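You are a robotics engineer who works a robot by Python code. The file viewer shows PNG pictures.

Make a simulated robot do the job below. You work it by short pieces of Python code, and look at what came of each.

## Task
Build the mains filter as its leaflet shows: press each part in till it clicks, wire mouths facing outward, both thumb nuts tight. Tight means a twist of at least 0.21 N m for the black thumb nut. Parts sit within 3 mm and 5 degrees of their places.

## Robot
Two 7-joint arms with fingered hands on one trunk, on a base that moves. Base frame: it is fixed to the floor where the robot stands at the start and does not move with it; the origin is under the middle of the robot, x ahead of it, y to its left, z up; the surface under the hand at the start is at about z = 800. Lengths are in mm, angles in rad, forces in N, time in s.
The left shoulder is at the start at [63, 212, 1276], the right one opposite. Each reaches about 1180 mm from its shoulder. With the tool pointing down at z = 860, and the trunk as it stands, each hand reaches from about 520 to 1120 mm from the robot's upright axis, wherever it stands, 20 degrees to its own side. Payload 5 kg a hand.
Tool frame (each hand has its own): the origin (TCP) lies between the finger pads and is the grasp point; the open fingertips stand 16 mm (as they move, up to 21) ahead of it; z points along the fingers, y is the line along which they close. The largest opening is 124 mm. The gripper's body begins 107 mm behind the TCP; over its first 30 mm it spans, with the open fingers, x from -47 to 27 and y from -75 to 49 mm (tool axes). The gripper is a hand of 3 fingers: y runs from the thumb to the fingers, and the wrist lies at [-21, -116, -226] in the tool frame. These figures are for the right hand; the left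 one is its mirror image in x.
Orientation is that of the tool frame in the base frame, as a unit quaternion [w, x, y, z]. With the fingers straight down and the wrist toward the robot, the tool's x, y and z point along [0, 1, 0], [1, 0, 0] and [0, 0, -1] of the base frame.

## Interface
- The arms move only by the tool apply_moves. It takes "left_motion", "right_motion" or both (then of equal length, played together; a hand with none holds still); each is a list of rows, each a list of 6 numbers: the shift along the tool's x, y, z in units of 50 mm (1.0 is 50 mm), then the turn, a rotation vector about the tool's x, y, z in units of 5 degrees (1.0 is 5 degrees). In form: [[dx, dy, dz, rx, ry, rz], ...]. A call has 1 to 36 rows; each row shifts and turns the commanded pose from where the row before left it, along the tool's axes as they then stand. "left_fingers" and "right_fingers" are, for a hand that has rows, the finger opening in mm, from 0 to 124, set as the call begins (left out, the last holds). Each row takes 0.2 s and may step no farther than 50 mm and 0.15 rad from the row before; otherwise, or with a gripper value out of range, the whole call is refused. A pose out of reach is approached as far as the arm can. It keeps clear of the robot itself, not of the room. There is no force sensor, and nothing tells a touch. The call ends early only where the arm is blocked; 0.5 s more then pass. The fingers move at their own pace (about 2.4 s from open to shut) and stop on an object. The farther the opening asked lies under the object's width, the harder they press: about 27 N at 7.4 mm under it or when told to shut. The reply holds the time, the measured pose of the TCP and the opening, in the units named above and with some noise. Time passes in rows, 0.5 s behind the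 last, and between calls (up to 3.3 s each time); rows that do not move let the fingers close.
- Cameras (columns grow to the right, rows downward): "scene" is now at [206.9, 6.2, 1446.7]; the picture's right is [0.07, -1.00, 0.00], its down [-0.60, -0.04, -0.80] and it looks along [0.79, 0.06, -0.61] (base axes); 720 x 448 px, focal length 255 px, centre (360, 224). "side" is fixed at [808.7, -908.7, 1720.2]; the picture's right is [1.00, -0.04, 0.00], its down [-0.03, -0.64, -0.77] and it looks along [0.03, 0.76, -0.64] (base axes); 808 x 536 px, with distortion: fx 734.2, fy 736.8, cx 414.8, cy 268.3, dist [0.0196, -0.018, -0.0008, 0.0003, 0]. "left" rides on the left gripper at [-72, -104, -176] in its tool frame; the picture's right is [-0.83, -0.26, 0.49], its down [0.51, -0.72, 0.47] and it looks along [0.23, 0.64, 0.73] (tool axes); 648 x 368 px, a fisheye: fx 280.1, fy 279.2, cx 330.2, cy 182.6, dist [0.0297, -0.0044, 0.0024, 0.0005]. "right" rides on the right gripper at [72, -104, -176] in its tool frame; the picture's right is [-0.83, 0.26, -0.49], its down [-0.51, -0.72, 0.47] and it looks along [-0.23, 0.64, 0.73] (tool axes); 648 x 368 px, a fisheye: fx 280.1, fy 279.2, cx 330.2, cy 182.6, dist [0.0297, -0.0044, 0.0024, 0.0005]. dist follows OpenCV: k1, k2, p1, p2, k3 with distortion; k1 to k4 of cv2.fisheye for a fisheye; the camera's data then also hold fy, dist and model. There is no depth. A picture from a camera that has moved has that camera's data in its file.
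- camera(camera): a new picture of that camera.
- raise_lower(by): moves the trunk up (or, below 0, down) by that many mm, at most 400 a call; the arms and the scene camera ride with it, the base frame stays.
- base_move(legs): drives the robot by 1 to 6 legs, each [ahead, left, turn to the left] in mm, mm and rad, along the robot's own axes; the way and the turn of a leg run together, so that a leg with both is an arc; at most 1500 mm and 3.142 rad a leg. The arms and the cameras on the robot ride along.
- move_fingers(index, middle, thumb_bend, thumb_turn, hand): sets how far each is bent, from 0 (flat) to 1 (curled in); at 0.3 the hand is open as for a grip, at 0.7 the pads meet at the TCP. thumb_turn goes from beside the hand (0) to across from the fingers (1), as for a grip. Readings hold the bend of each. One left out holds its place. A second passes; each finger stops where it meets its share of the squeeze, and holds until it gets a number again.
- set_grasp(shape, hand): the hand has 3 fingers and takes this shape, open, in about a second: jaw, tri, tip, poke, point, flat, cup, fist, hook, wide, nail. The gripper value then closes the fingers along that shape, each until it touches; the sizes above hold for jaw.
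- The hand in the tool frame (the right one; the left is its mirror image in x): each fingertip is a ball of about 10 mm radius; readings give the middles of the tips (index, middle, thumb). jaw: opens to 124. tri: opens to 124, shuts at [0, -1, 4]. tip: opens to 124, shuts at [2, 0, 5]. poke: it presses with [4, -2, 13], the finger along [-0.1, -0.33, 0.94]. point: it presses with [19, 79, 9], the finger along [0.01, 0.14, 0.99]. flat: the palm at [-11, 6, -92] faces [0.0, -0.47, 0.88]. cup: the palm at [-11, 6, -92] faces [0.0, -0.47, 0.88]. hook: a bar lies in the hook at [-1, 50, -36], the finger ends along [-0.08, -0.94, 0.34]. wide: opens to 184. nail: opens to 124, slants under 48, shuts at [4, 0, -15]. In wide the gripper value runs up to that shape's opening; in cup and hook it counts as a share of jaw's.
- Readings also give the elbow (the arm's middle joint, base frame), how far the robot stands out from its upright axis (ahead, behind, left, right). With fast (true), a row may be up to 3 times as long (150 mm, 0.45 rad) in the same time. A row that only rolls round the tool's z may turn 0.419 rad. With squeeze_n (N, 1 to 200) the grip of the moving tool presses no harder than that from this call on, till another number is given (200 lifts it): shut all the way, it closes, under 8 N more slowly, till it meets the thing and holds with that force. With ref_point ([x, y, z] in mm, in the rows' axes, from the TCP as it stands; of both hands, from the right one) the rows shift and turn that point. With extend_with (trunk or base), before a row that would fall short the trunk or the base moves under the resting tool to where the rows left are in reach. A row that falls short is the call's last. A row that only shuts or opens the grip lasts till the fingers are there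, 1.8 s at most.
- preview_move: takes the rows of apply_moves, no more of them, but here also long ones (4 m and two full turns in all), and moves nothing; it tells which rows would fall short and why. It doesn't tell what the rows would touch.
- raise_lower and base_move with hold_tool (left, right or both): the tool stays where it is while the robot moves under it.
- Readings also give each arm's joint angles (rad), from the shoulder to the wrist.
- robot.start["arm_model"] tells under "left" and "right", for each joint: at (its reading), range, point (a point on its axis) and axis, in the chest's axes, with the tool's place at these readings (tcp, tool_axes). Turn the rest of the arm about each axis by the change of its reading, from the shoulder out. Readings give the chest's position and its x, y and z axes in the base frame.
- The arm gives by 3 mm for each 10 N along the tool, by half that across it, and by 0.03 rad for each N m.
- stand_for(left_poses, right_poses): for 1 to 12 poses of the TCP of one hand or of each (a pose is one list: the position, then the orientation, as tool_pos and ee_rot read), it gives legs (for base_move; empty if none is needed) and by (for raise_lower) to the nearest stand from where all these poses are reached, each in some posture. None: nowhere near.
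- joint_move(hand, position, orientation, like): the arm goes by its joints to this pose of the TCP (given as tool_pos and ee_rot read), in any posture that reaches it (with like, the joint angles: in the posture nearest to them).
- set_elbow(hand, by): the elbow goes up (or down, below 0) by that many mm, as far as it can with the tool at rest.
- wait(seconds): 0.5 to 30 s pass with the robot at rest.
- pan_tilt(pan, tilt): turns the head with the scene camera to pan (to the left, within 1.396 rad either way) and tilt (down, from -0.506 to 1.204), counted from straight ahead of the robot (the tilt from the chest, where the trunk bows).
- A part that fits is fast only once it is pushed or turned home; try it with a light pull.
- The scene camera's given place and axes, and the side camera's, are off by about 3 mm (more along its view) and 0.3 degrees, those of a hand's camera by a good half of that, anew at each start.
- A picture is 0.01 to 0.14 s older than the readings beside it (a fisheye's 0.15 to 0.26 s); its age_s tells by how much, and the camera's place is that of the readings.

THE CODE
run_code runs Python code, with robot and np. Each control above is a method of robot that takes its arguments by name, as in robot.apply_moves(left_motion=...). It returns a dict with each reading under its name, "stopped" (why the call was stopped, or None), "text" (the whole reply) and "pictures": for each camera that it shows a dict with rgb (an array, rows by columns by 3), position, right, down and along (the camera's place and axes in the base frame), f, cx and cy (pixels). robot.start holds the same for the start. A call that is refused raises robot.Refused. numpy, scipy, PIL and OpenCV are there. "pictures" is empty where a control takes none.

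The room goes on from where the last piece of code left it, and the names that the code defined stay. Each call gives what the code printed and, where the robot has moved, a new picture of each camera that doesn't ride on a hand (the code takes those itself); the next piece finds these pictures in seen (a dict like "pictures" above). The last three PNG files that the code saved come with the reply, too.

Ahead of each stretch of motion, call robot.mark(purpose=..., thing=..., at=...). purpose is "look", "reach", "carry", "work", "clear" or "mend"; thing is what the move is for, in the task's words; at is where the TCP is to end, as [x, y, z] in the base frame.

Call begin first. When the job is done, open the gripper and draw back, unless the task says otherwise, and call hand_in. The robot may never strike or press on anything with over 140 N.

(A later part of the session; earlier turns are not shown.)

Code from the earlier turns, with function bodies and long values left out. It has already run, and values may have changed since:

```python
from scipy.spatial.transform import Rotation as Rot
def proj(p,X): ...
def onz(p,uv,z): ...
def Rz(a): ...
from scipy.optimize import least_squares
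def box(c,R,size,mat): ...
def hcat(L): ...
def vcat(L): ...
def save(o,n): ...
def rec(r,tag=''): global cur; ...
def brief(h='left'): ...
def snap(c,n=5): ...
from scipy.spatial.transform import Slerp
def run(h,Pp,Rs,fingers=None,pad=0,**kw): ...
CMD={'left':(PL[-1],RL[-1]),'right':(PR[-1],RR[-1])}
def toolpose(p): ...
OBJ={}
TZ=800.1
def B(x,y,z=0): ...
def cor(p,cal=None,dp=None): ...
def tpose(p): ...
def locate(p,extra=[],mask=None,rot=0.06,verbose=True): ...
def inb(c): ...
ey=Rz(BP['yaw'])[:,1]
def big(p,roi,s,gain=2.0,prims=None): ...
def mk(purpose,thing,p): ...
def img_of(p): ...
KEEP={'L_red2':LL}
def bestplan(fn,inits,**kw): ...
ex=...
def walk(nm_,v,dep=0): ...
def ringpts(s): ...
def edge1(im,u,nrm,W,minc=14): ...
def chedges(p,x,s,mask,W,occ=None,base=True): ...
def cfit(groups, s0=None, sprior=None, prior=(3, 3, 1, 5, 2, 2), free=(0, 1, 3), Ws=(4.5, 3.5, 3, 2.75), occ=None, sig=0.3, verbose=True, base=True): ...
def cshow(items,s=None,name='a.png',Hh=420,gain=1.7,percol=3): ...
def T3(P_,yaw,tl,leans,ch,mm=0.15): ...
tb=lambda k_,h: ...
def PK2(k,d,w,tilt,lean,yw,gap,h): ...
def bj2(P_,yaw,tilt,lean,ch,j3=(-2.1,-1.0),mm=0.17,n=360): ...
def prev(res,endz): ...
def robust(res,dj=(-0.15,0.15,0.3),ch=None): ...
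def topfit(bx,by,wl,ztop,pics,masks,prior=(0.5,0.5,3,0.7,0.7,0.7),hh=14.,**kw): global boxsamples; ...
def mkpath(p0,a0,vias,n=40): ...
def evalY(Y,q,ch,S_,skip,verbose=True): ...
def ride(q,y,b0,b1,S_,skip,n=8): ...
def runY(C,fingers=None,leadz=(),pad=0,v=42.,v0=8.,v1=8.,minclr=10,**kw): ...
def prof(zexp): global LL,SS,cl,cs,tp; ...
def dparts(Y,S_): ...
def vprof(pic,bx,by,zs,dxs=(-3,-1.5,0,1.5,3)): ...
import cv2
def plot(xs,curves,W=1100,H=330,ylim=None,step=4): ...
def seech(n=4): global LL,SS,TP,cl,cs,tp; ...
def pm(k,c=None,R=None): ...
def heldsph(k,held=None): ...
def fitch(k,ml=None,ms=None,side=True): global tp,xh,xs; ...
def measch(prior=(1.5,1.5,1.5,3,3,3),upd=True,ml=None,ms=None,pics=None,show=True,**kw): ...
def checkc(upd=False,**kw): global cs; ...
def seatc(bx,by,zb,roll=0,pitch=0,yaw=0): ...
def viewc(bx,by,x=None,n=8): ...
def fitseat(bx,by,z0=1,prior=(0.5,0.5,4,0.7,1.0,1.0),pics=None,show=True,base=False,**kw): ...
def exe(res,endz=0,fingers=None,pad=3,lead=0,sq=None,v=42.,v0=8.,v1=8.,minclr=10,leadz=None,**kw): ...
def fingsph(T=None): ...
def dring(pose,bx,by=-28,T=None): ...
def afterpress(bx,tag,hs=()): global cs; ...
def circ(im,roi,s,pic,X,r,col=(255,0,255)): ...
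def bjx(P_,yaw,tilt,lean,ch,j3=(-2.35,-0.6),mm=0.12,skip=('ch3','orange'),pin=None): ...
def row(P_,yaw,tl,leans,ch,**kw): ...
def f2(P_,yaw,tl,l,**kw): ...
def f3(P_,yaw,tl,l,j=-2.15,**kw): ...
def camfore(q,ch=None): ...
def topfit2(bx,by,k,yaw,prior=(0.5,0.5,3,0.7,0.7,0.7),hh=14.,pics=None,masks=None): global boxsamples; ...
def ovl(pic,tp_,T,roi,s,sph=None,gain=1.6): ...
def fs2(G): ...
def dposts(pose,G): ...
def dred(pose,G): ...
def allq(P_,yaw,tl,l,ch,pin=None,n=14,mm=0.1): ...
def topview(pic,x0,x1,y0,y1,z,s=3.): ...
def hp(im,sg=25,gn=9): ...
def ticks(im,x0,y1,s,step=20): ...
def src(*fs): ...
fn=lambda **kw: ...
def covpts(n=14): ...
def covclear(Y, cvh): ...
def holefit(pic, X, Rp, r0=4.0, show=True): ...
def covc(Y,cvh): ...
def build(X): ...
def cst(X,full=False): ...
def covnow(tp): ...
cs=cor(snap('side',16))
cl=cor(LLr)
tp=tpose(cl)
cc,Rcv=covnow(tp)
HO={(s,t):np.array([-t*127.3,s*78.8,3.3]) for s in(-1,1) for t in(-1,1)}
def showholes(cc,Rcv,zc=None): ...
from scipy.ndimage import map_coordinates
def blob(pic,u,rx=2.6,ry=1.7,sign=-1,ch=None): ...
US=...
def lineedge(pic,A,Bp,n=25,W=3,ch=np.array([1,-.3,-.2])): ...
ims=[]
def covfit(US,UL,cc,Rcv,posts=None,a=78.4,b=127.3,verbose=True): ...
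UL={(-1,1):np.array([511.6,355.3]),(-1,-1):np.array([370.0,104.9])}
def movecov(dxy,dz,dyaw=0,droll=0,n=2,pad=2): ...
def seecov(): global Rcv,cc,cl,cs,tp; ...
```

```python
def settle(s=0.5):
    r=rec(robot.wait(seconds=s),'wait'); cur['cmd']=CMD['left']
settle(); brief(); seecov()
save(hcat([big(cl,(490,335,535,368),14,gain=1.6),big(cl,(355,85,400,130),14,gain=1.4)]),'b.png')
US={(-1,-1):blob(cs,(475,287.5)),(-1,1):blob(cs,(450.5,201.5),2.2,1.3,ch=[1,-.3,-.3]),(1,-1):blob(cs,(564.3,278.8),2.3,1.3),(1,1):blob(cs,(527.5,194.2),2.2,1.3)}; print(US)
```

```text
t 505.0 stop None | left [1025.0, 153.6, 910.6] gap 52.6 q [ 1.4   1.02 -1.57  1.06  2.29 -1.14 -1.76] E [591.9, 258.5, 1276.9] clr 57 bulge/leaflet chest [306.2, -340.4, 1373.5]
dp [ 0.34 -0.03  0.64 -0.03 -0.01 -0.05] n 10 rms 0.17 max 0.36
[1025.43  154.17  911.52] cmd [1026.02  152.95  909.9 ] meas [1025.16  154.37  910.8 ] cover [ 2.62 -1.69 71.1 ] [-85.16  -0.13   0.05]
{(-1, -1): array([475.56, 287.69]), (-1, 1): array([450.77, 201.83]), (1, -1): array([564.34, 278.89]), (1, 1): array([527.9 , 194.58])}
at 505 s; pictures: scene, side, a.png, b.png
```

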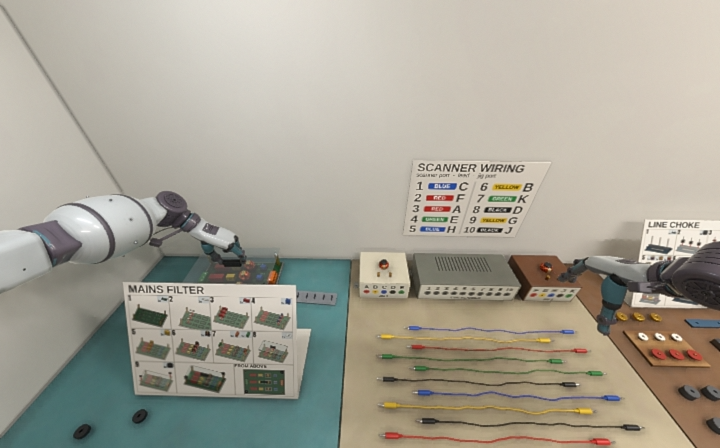

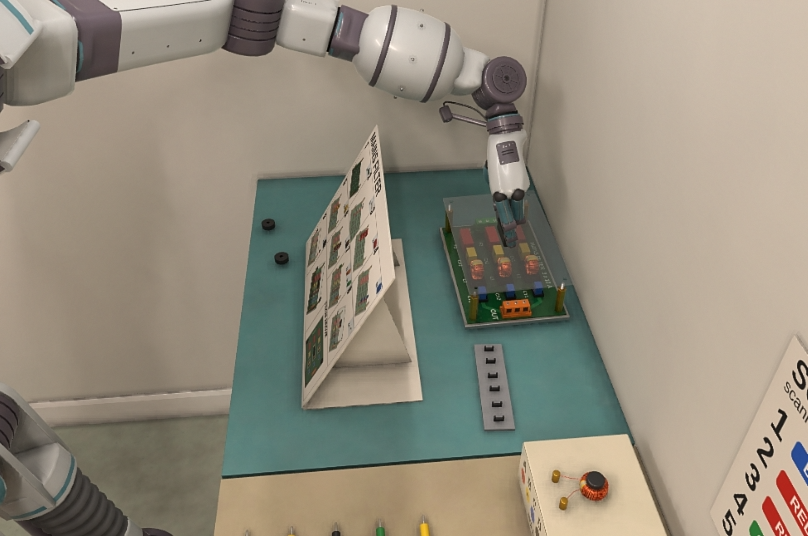

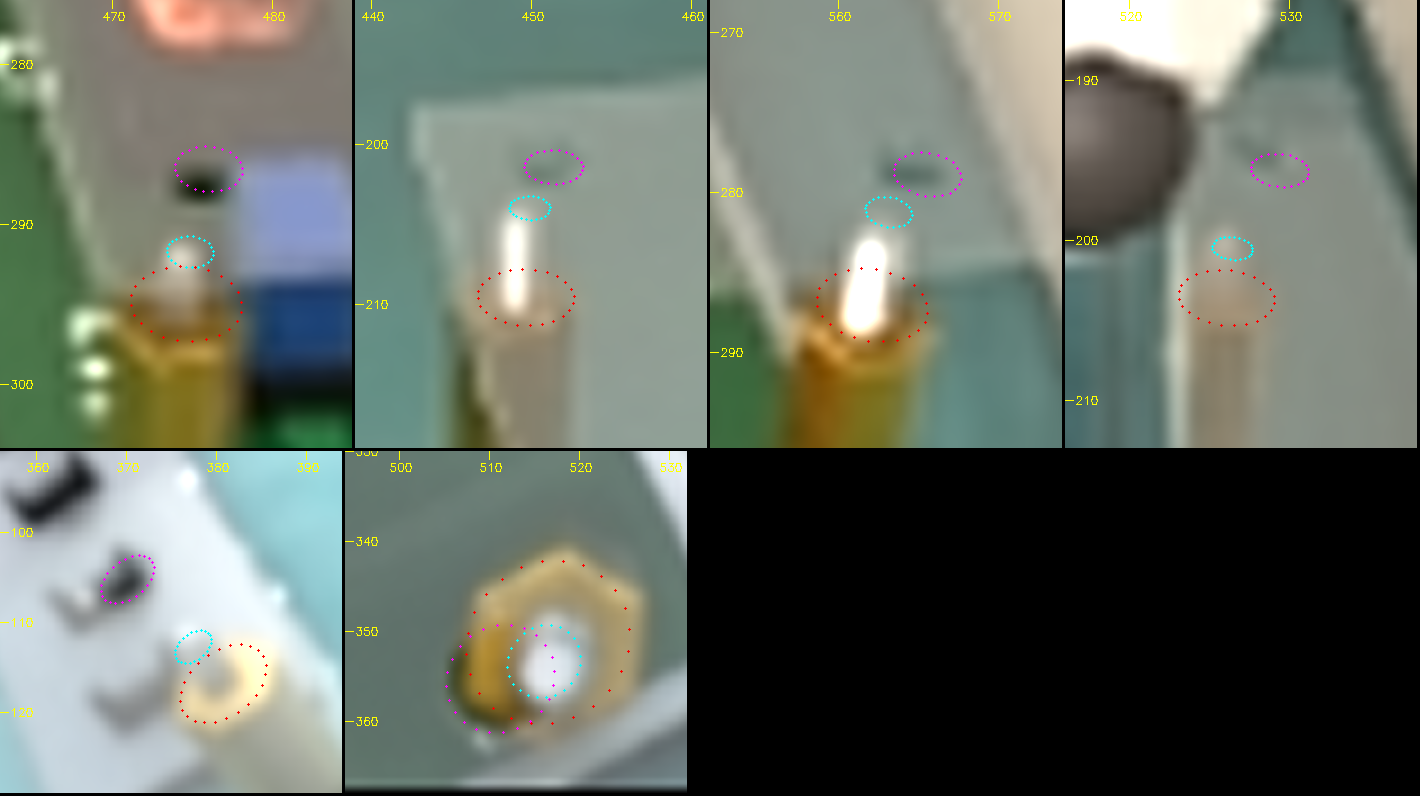

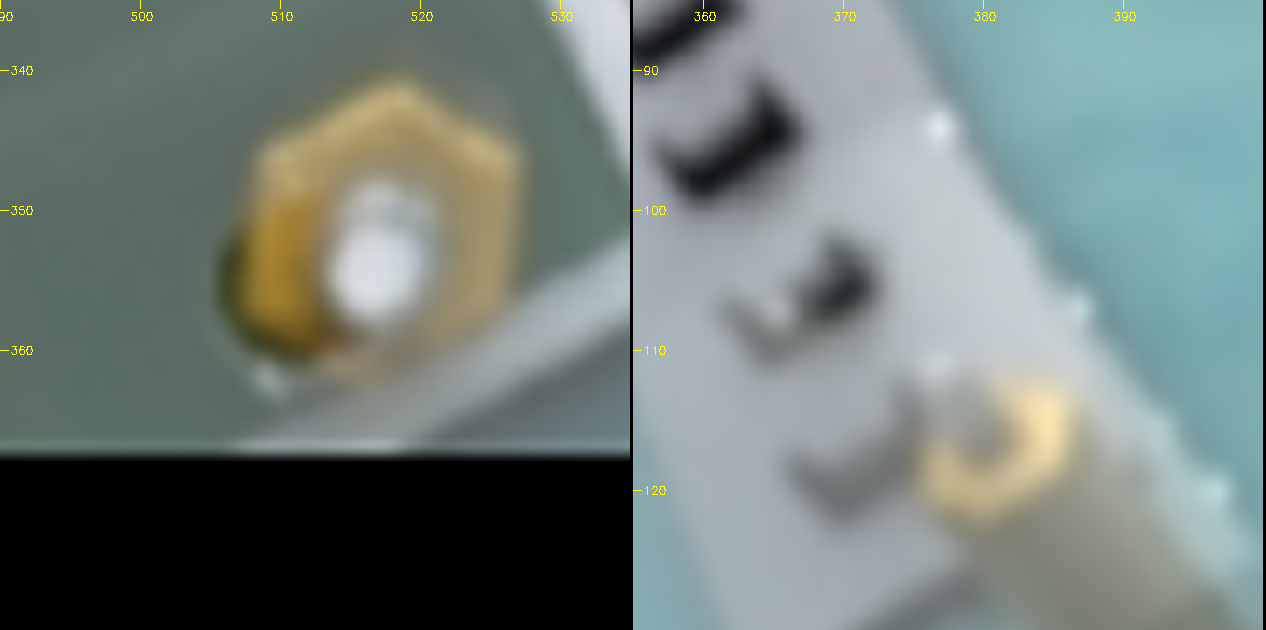

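```python
UL={(-1,1):np.array([511.5,355.3]),(-1,-1):np.array([369.6,105.1])}
c2,R2,xf=covfit(US,UL,cc,Rcv)
print('posts by hand cam',inb(onz(cl,np.array([[517.4,351.8]]),869)[0]),inb(onz(cl,np.array([[380.9,117.2]]),869)[0]),inb(onz(cl,np.array([[516.6,354.2]]),881.5)[0]))
# post tops in the side view, by eye
for k_,u in {(-1,-1):(474.3,295.4),(-1,1):(449.2,209.6),(1,-1):(561.9,287.3),(1,1):(526.0,203.3)}.items(): print(k_,inb(onz(cs,np.array([u]),869)[0]))
```

```text
x [ -0.71  -0.43   1.09   0.13  -0.92   0.07  78.01 128.26  -0.13   0.11] 
sd [0.32 0.36 0.56 0.17 0.26 0.09 0.24 0.32 0.19 0.26] 
res [ 0.3 -0.3 -0.3 -0.6  0.3 -0.2  0.1  0.8 -0.2 -0.3  0.8  0.5]
(-1, -1) [ -76.78 -129.92   71.05]
(-1, 1) [-75.46 126.6   70.69]
(1, -1) [  79.22 -130.72   73.69]
(1, 1) [ 80.54 125.8   73.33]
posts by hand cam [-78.49 128.09  53.5 ] [ -77.98 -125.81   53.5 ] [-78.11 128.15  66.  ]
(-1, -1) [ -78.07 -128.79   53.5 ]
(-1, 1) [-78.17 126.01  53.5 ]
(1, -1) [  78.12 -128.35   53.5 ]
(1, 1) [ 78.85 126.97  53.5 ]
at 505 s; pictures: none, as the robot has not moved
```

```python
mk('carry','clear cover',tp[0]+[-2,2,-17])
p,R=CMD['left']; Q=Rz(0.3)@Rot.from_rotvec(np.radians(0.7)*ey).as_matrix(); p1=p+(Q-np.eye(3))@(tp[0]-cc)+ex*-1.9+ey*1.9; R1=Q@R
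r=run('left',[p1+[0,0,-1.5],p1+[0,0,-3.5],p1+[0,0,-6],p1+[0,0,-8.5]],[R1]*4,pad=3); brief(); seecov()
save(hcat([big(cl,(490,335,535,368),14,gain=1.6),big(cl,(355,85,400,130),14,gain=1.4)]),'b.png')
```

```text
t 506.4 stop None | left [1023.1, 155.4, 901.1] gap 52.6 q [ 1.38  1.01 -1.57  1.05  2.29 -1.14 -1.76] E [591.8, 255.3, 1274.8] clr 51 bulge/leaflet chest [306.5, -340.5, 1373.5]
dp [ 0.94 -0.31  0.1  -0.02 -0.01  0.01] n 8 rms 0.22 max 0.44
[1022.85  155.62  902.61] cmd [1024.26  154.7   901.4 ] meas [1021.86  155.97  902.45] cover [-0.33  0.06 62.21] [-84.71   0.03  -1.12]
at 506 s; pictures: scene, side, a.png, b.png
```

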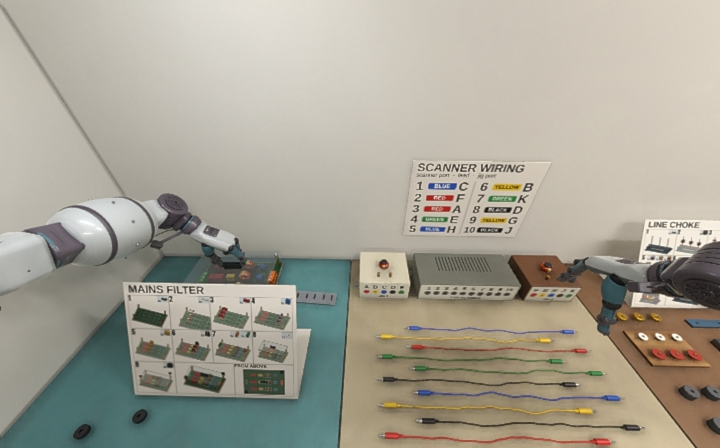

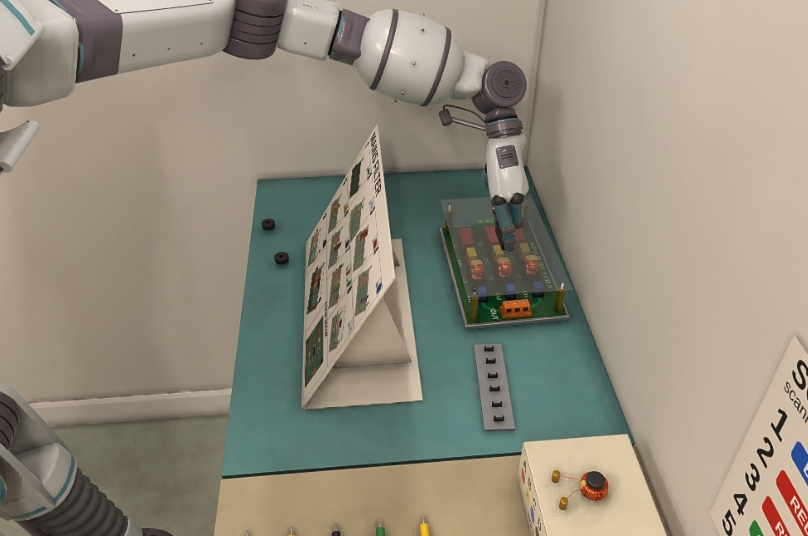

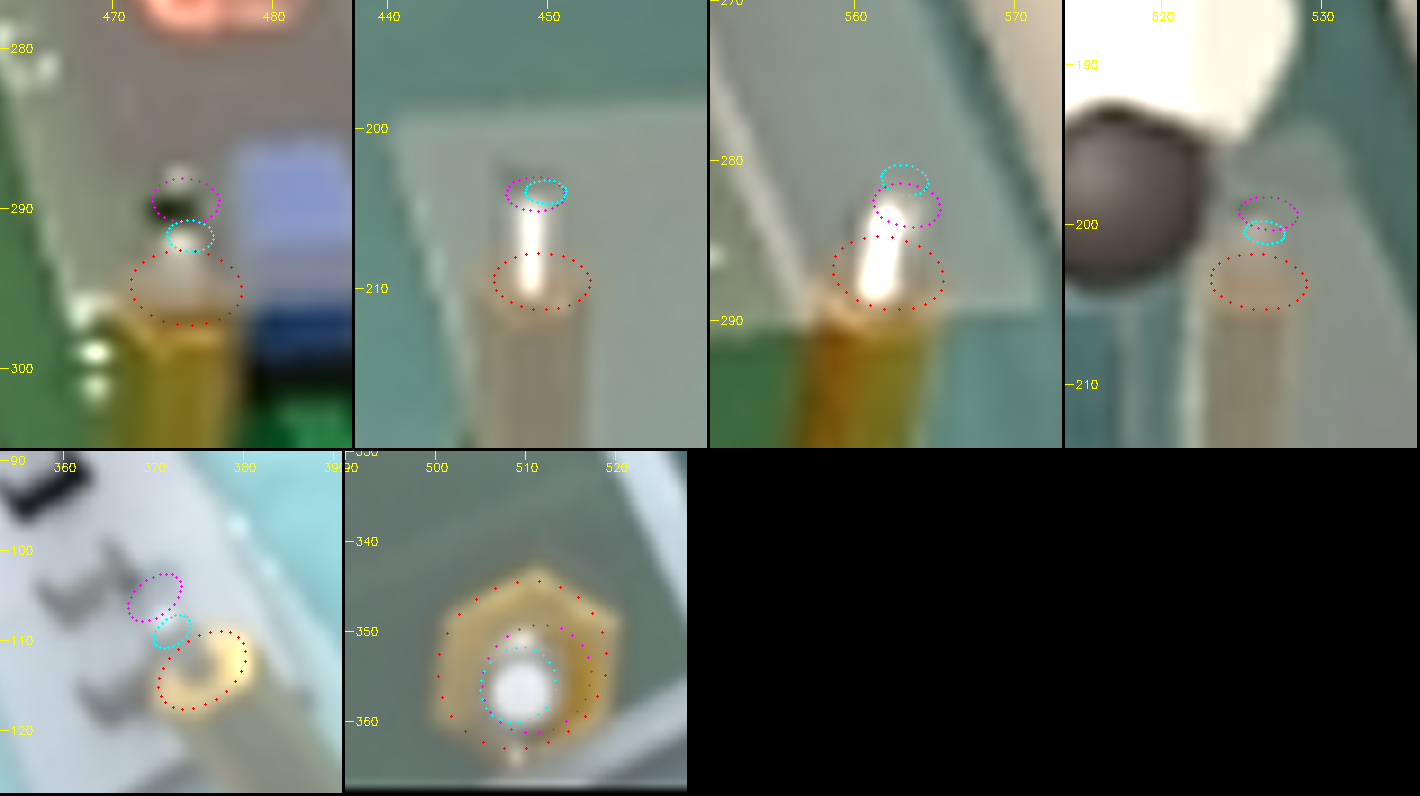

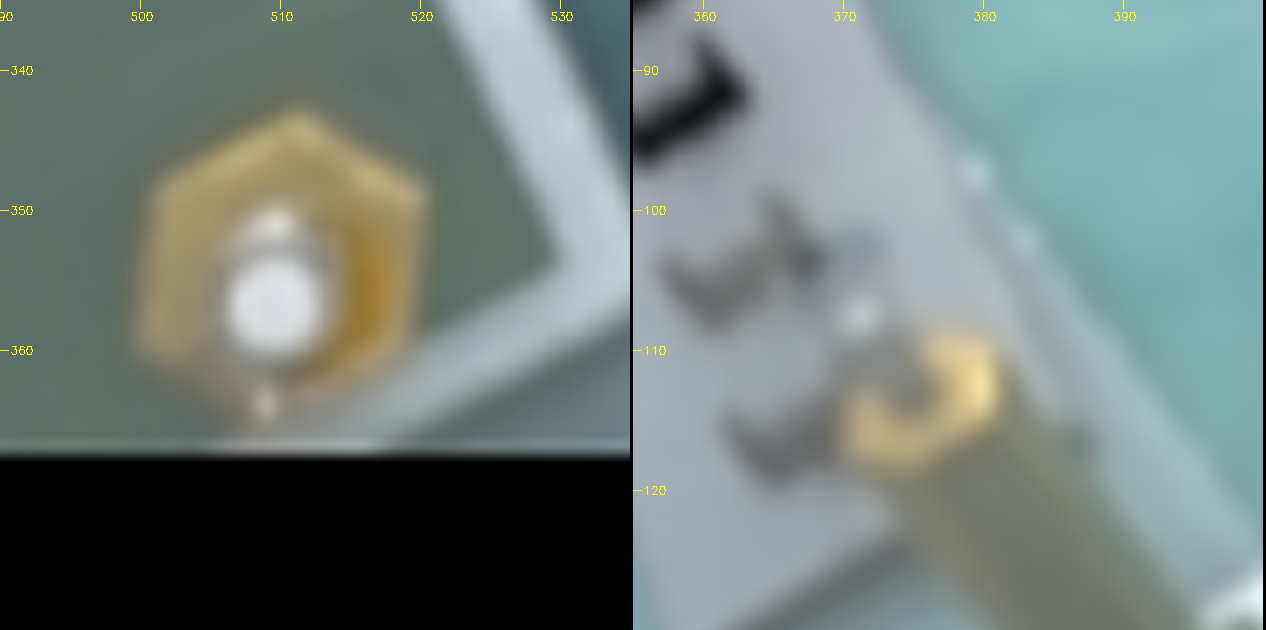

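```python
p,R=CMD['left']; p1=p+ex*1.0+ey*-0.2
r=run('left',[p1+[0,0,-0.5],p1+[0,0,-2.5],p1+[0,0,-4.5]],[R]*3,pad=3); brief(); seecov()
save(hcat([big(cl,(490,335,535,368),14,gain=1.6),big(cl,(355,85,400,130),14,gain=1.4)]),'b.png')
```

```text
t 507.7 stop None | left [1024.0, 155.6, 896.7] gap 52.6 q [ 1.38  1.   -1.56  1.03  2.29 -1.14 -1.77] E [593.2, 257.4, 1270.2] clr 47 bulge/leaflet chest [306.4, -340.4, 1373.5]
dp [-0.26 -0.34 -0.16 -0.02  0.01  0.02] n 8 rms 0.20 max 0.63
[1023.86  155.68  897.48] cmd [1025.27  154.59  896.9 ] meas [1024.12  156.05  897.62] cover [ 0.72  0.02 57.08] [-84.69   0.04  -1.03]
at 508 s; pictures: scene, side, a.png, b.png
```

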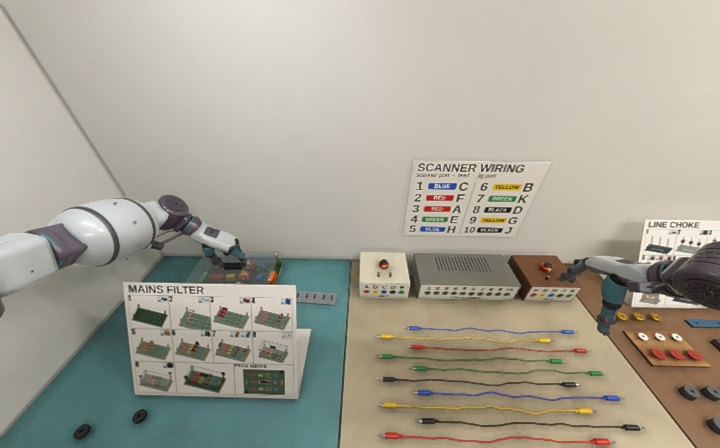

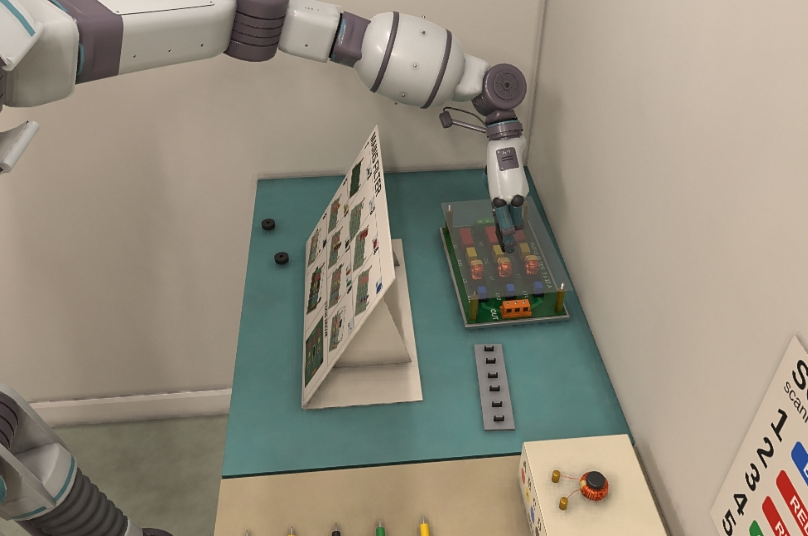

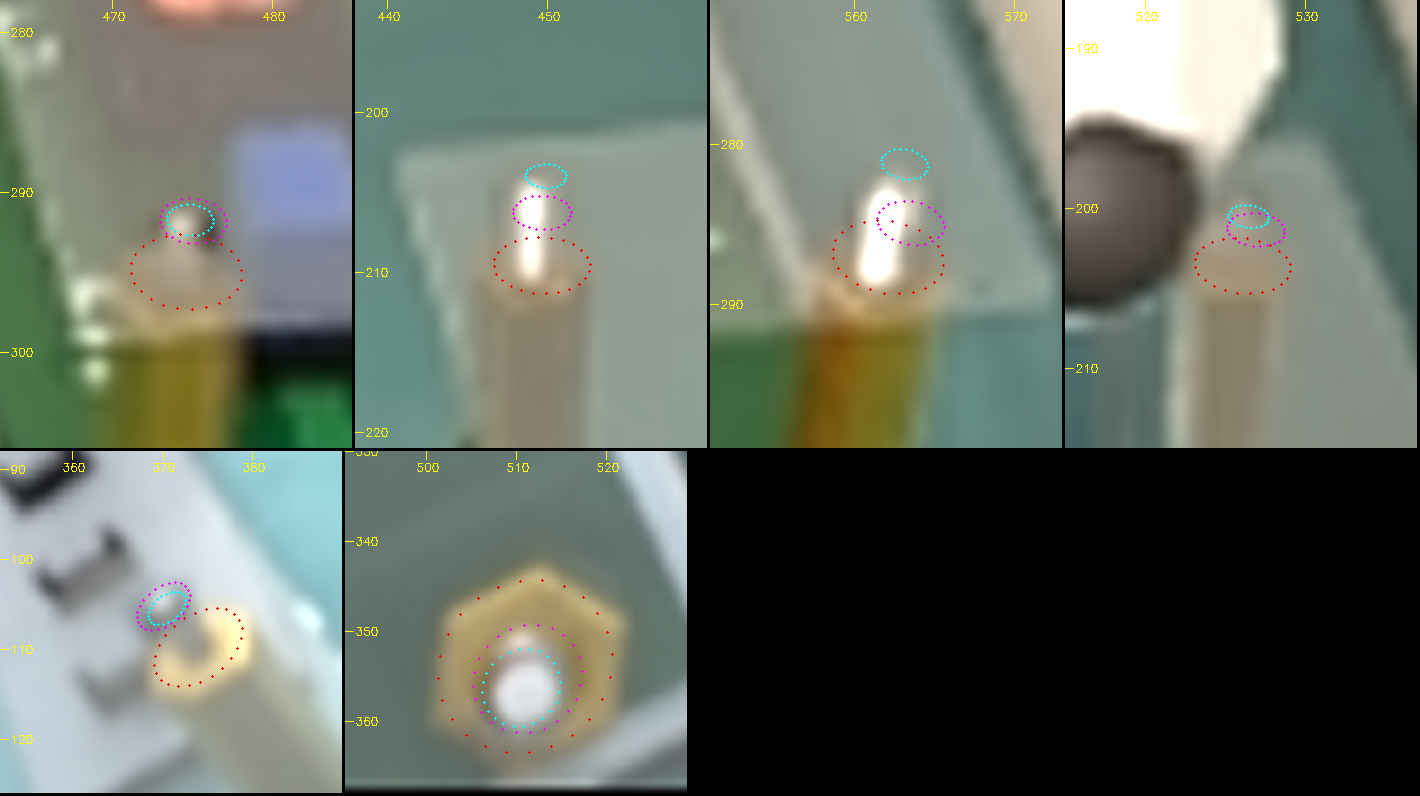

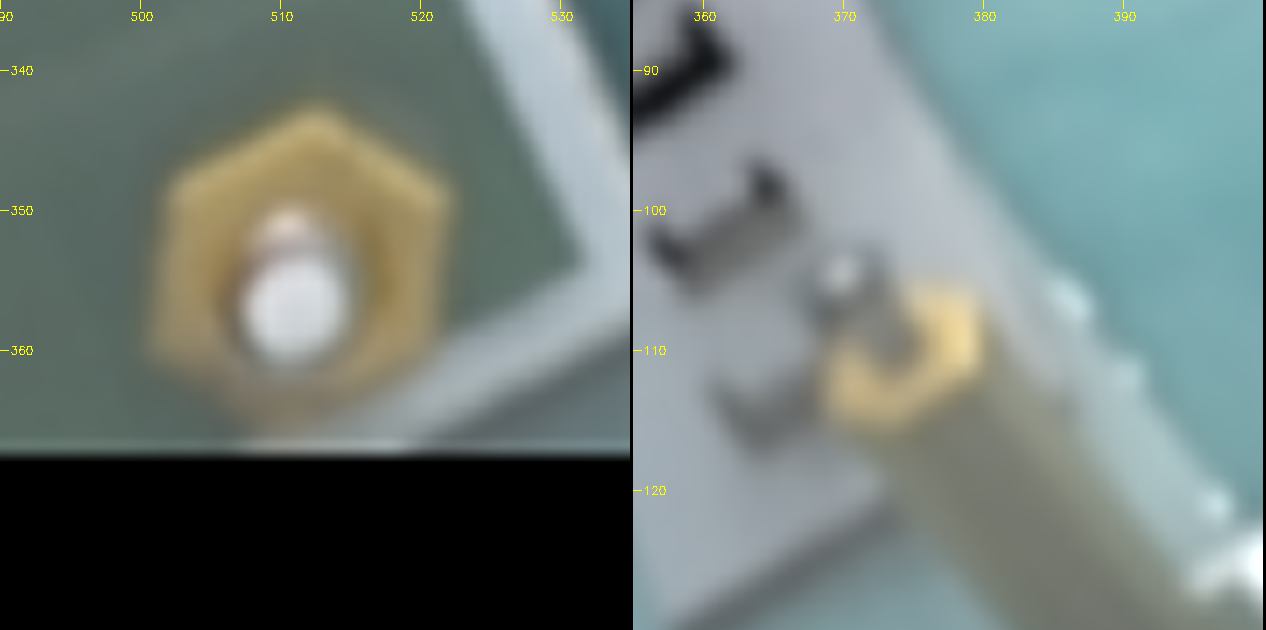

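```python
p,R=CMD['left']; Q=Rot.from_rotvec(np.radians(-0.4)*ey).as_matrix(); p1=p+(Q-np.eye(3))@(tp[0]-cc)-ex*0.2; R1=Q@R
r=run('left',[p1+[0,0,-2],p1+[0,0,-4],p1+[0,0,-5.5]],[R1]*3,pad=3); brief(); seecov()
save(hcat([big(cl,(490,335,535,368),14,gain=1.6),big(cl,(355,85,400,130),14,gain=1.4)]),'b.png')
pr=[box(B(0,0,53.5+1.65),Rz(5.2-90),[284,186,3.3],'p')]
save(big(cs,(430,180,590,320),8,gain=1.5,prims=pr),'c.png')
```

```text
t 509.0 stop None | left [1022.4, 156.5, 891.6] gap 52.6 q [ 1.36  1.   -1.56  1.04  2.29 -1.13 -1.77] E [592.4, 254.8, 1267.0] clr 43 bulge/leaflet chest [306.3, -340.4, 1373.5]
dp [-0.05 -1.26 -0.47 -0.02  0.03  0.06] n 9 rms 0.27 max 0.94
[1023.52  155.3   892.59] cmd [1024.9   154.56  891.4 ] meas [1023.54  156.52  893.07] cover [ 0.58 -0.34 52.18] [-84.69   0.    -0.49]
at 509 s; pictures: scene, side, a.png, b.png, c.png
```

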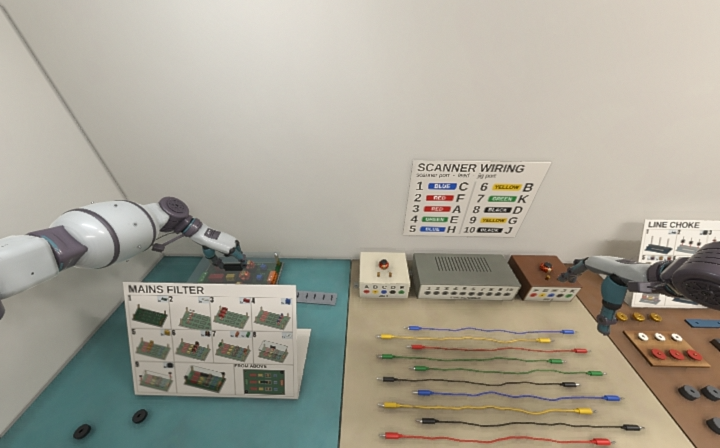

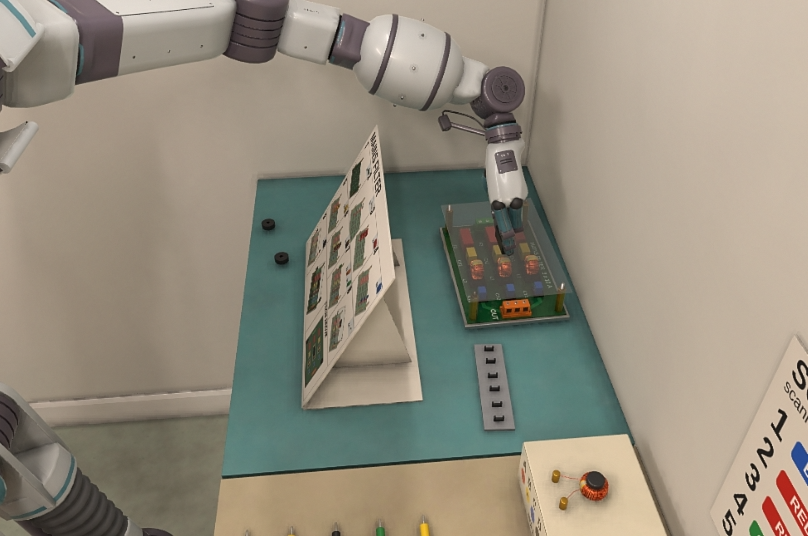

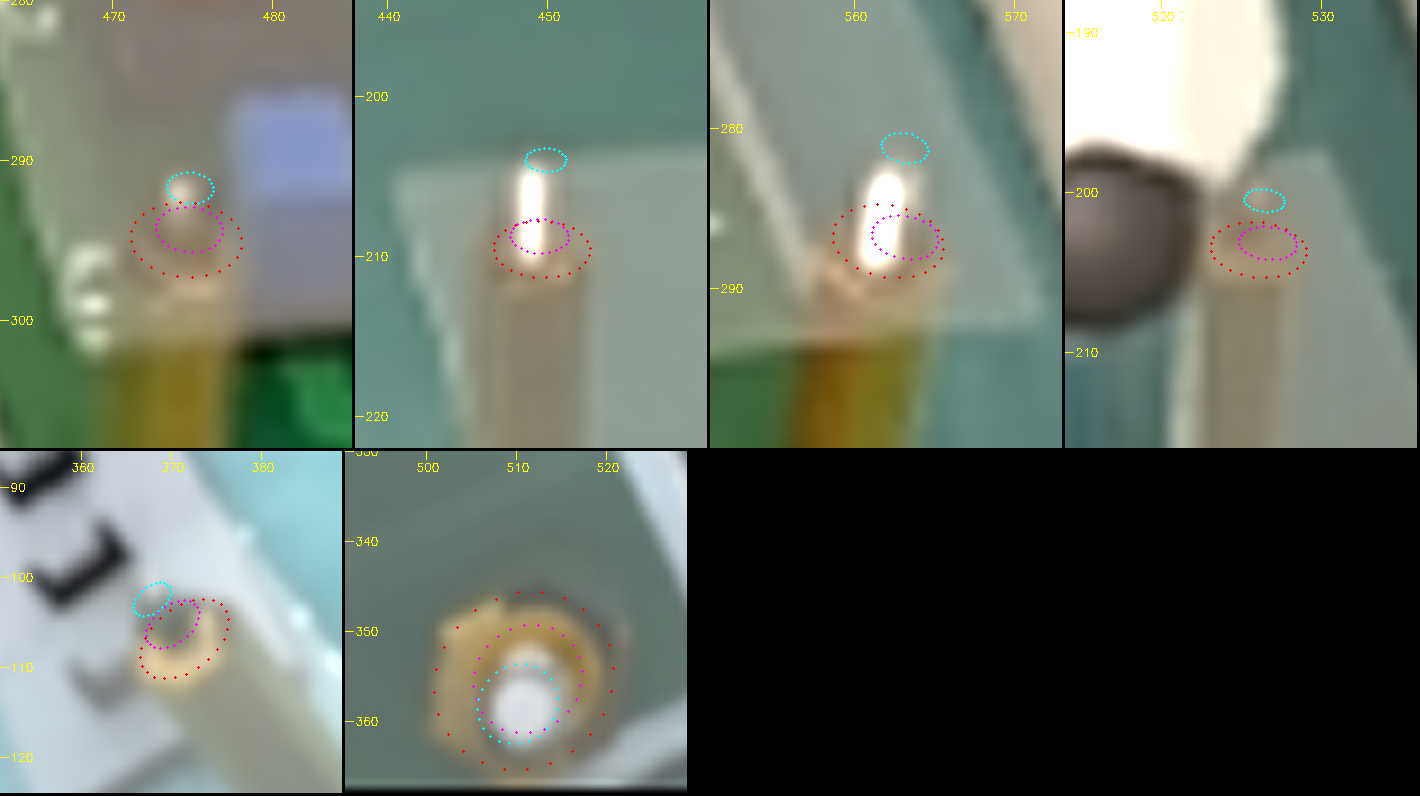

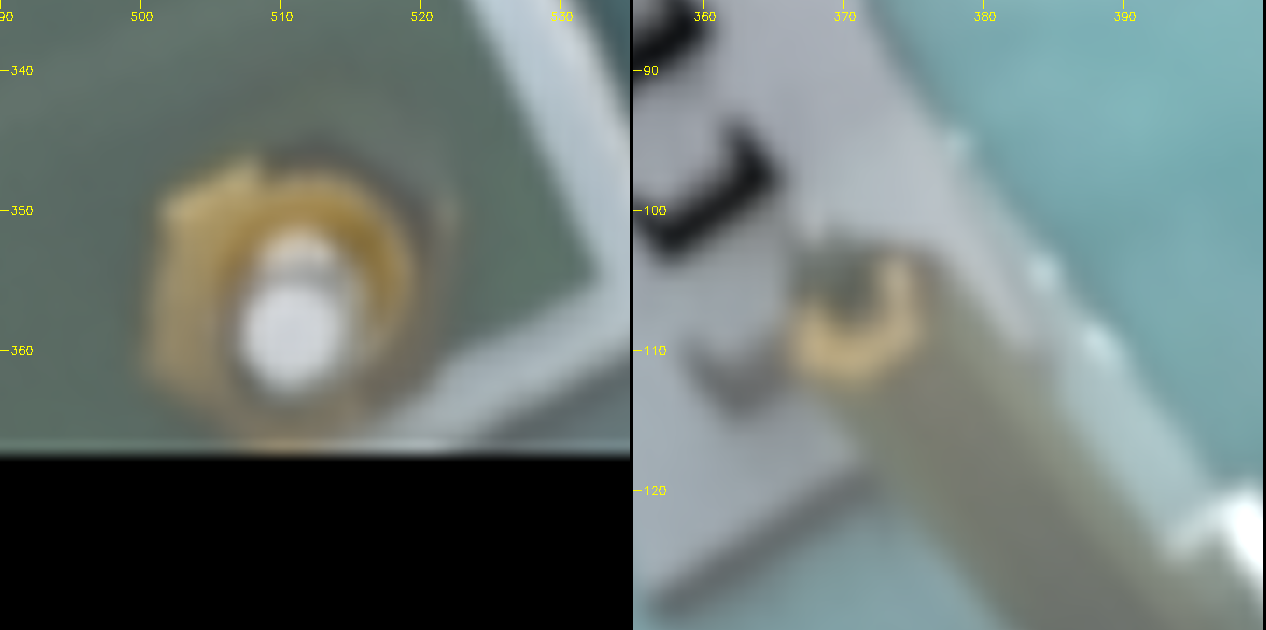

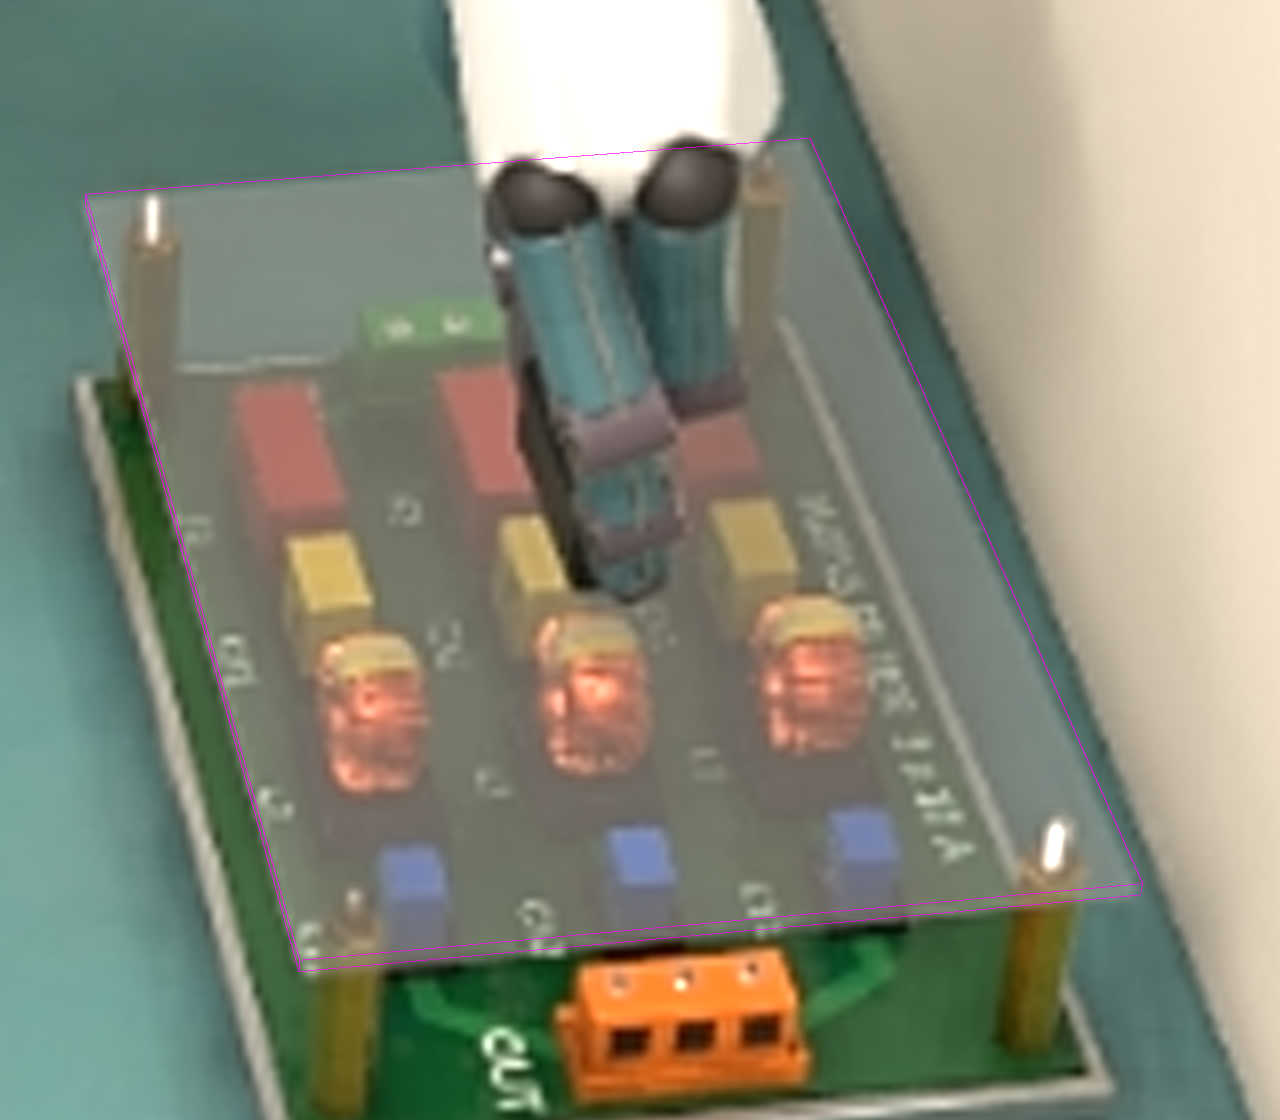

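```python
KEEP['S_cov']=cs; KEEP['L_cov']=cl
T=np.array(cur['left_fingertips']); print(T); Xt=tp[0]+T@tp[1].T; print(Xt)
roi=(495,228,525,262); im=np.ascontiguousarray(big(cs,roi,20,gain=2.2)); circ(im,roi,20,cs,Xt[0],10)
for d in (10,15):
    u=(proj(cs,Xt[0]-[0,0,d])[0]-roi[:2]+.5)*20; cv2.circle(im,(int(u[0]),int(u[1])),3,(0,255,0),-1)
p=KEEP['L_cv']; tq=tpose(p); Tq=np.array(p['st']['left_fingertips']); Xq=tq[0]+Tq@tq[1].T; print(Tq)
roi=(285,170,370,310); im2=np.ascontiguousarray(big(p,roi,6,gain=1.8))
for X in Xq[::2]: circ(im2,roi,6,p,X,10)
p=KEEP['S_cv']; roi=(395,145,435,185); im3=np.ascontiguousarray(big(p,roi,18,gain=2.0)); circ(im3,roi,18,p,Xq[0]+[1.3,0.3,0],10)
for d in (10,15):
    u=(proj(p,Xq[0]+[1.3,0.3,0]-np.array([0,0,d]))[0]-roi[:2]+.5)*18; cv2.circle(im3,(int(u[0]),int(u[1])),3,(0,255,0),-1)
save(hcat([im,im2,im3]),'a.png')
print({k:v for k,v in OBJ.items() if k[:3]=='nut'})
ims=[]
for kk in ('L_ch3','L_blue3'):
    p=KEEP[kk]
    for n in ((599.8,208.5),(561.5,321.6)):
        u=proj(p,np.r_[n,TZ+5])[0]; print(kk,u,np.linalg.norm(p['position']-np.r_[n,TZ]))
        if 15<u[0]<630 and 15<u[1]<353: ims.append(big(p,(u[0]-18,u[1]-15,u[0]+18,u[1]+15),11,gain=2.8))
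for n in ((599.8,208.5),(561.5,321.6)):
    u=proj(cs,np.r_[n,TZ+5])[0]; ims.append(big(cs,(u[0]-11,u[1]-9,u[0]+11,u[1]+9),18,gain=2.8))
save(vcat([hcat(ims[:3]),hcat(ims[3:])]) if len(ims)>3 else hcat(ims),'b.png')
```

```text
[[  0.   35.8   4.7]
 [ 12.3  -4.7 -70.7]
 [  0.1 -37.6   2.9]]
[[1027.48  119.58  889.06]
 [1027.11  162.65  964.04]
 [1020.36  192.66  888.53]]
[[ -1.1  33.7   4.8]
 [ 13.2  -4.2 -57.2]
 [  0.5 -35.3   3.8]]
{'nut1': {'c': array([599.82, 208.46, 807.4 ]), 'yaw': 0, 'tz': np.float64(800.119063907149)}, 'nut2': {'c': array([561.54, 321.61, 807.4 ]), 'yaw': 0, 'tz': np.float64(800.119063907149)}}
L_ch3 [706.76 146.66] 230.22965784102715
L_ch3 [577.79 284.67] 203.40421664654943
L_blue3 [322.64 210.1 ] 294.3987407846873
L_blue3 [374.2  313.75] 242.75893099041588
at 509 s; pictures: a.png, b.png
```

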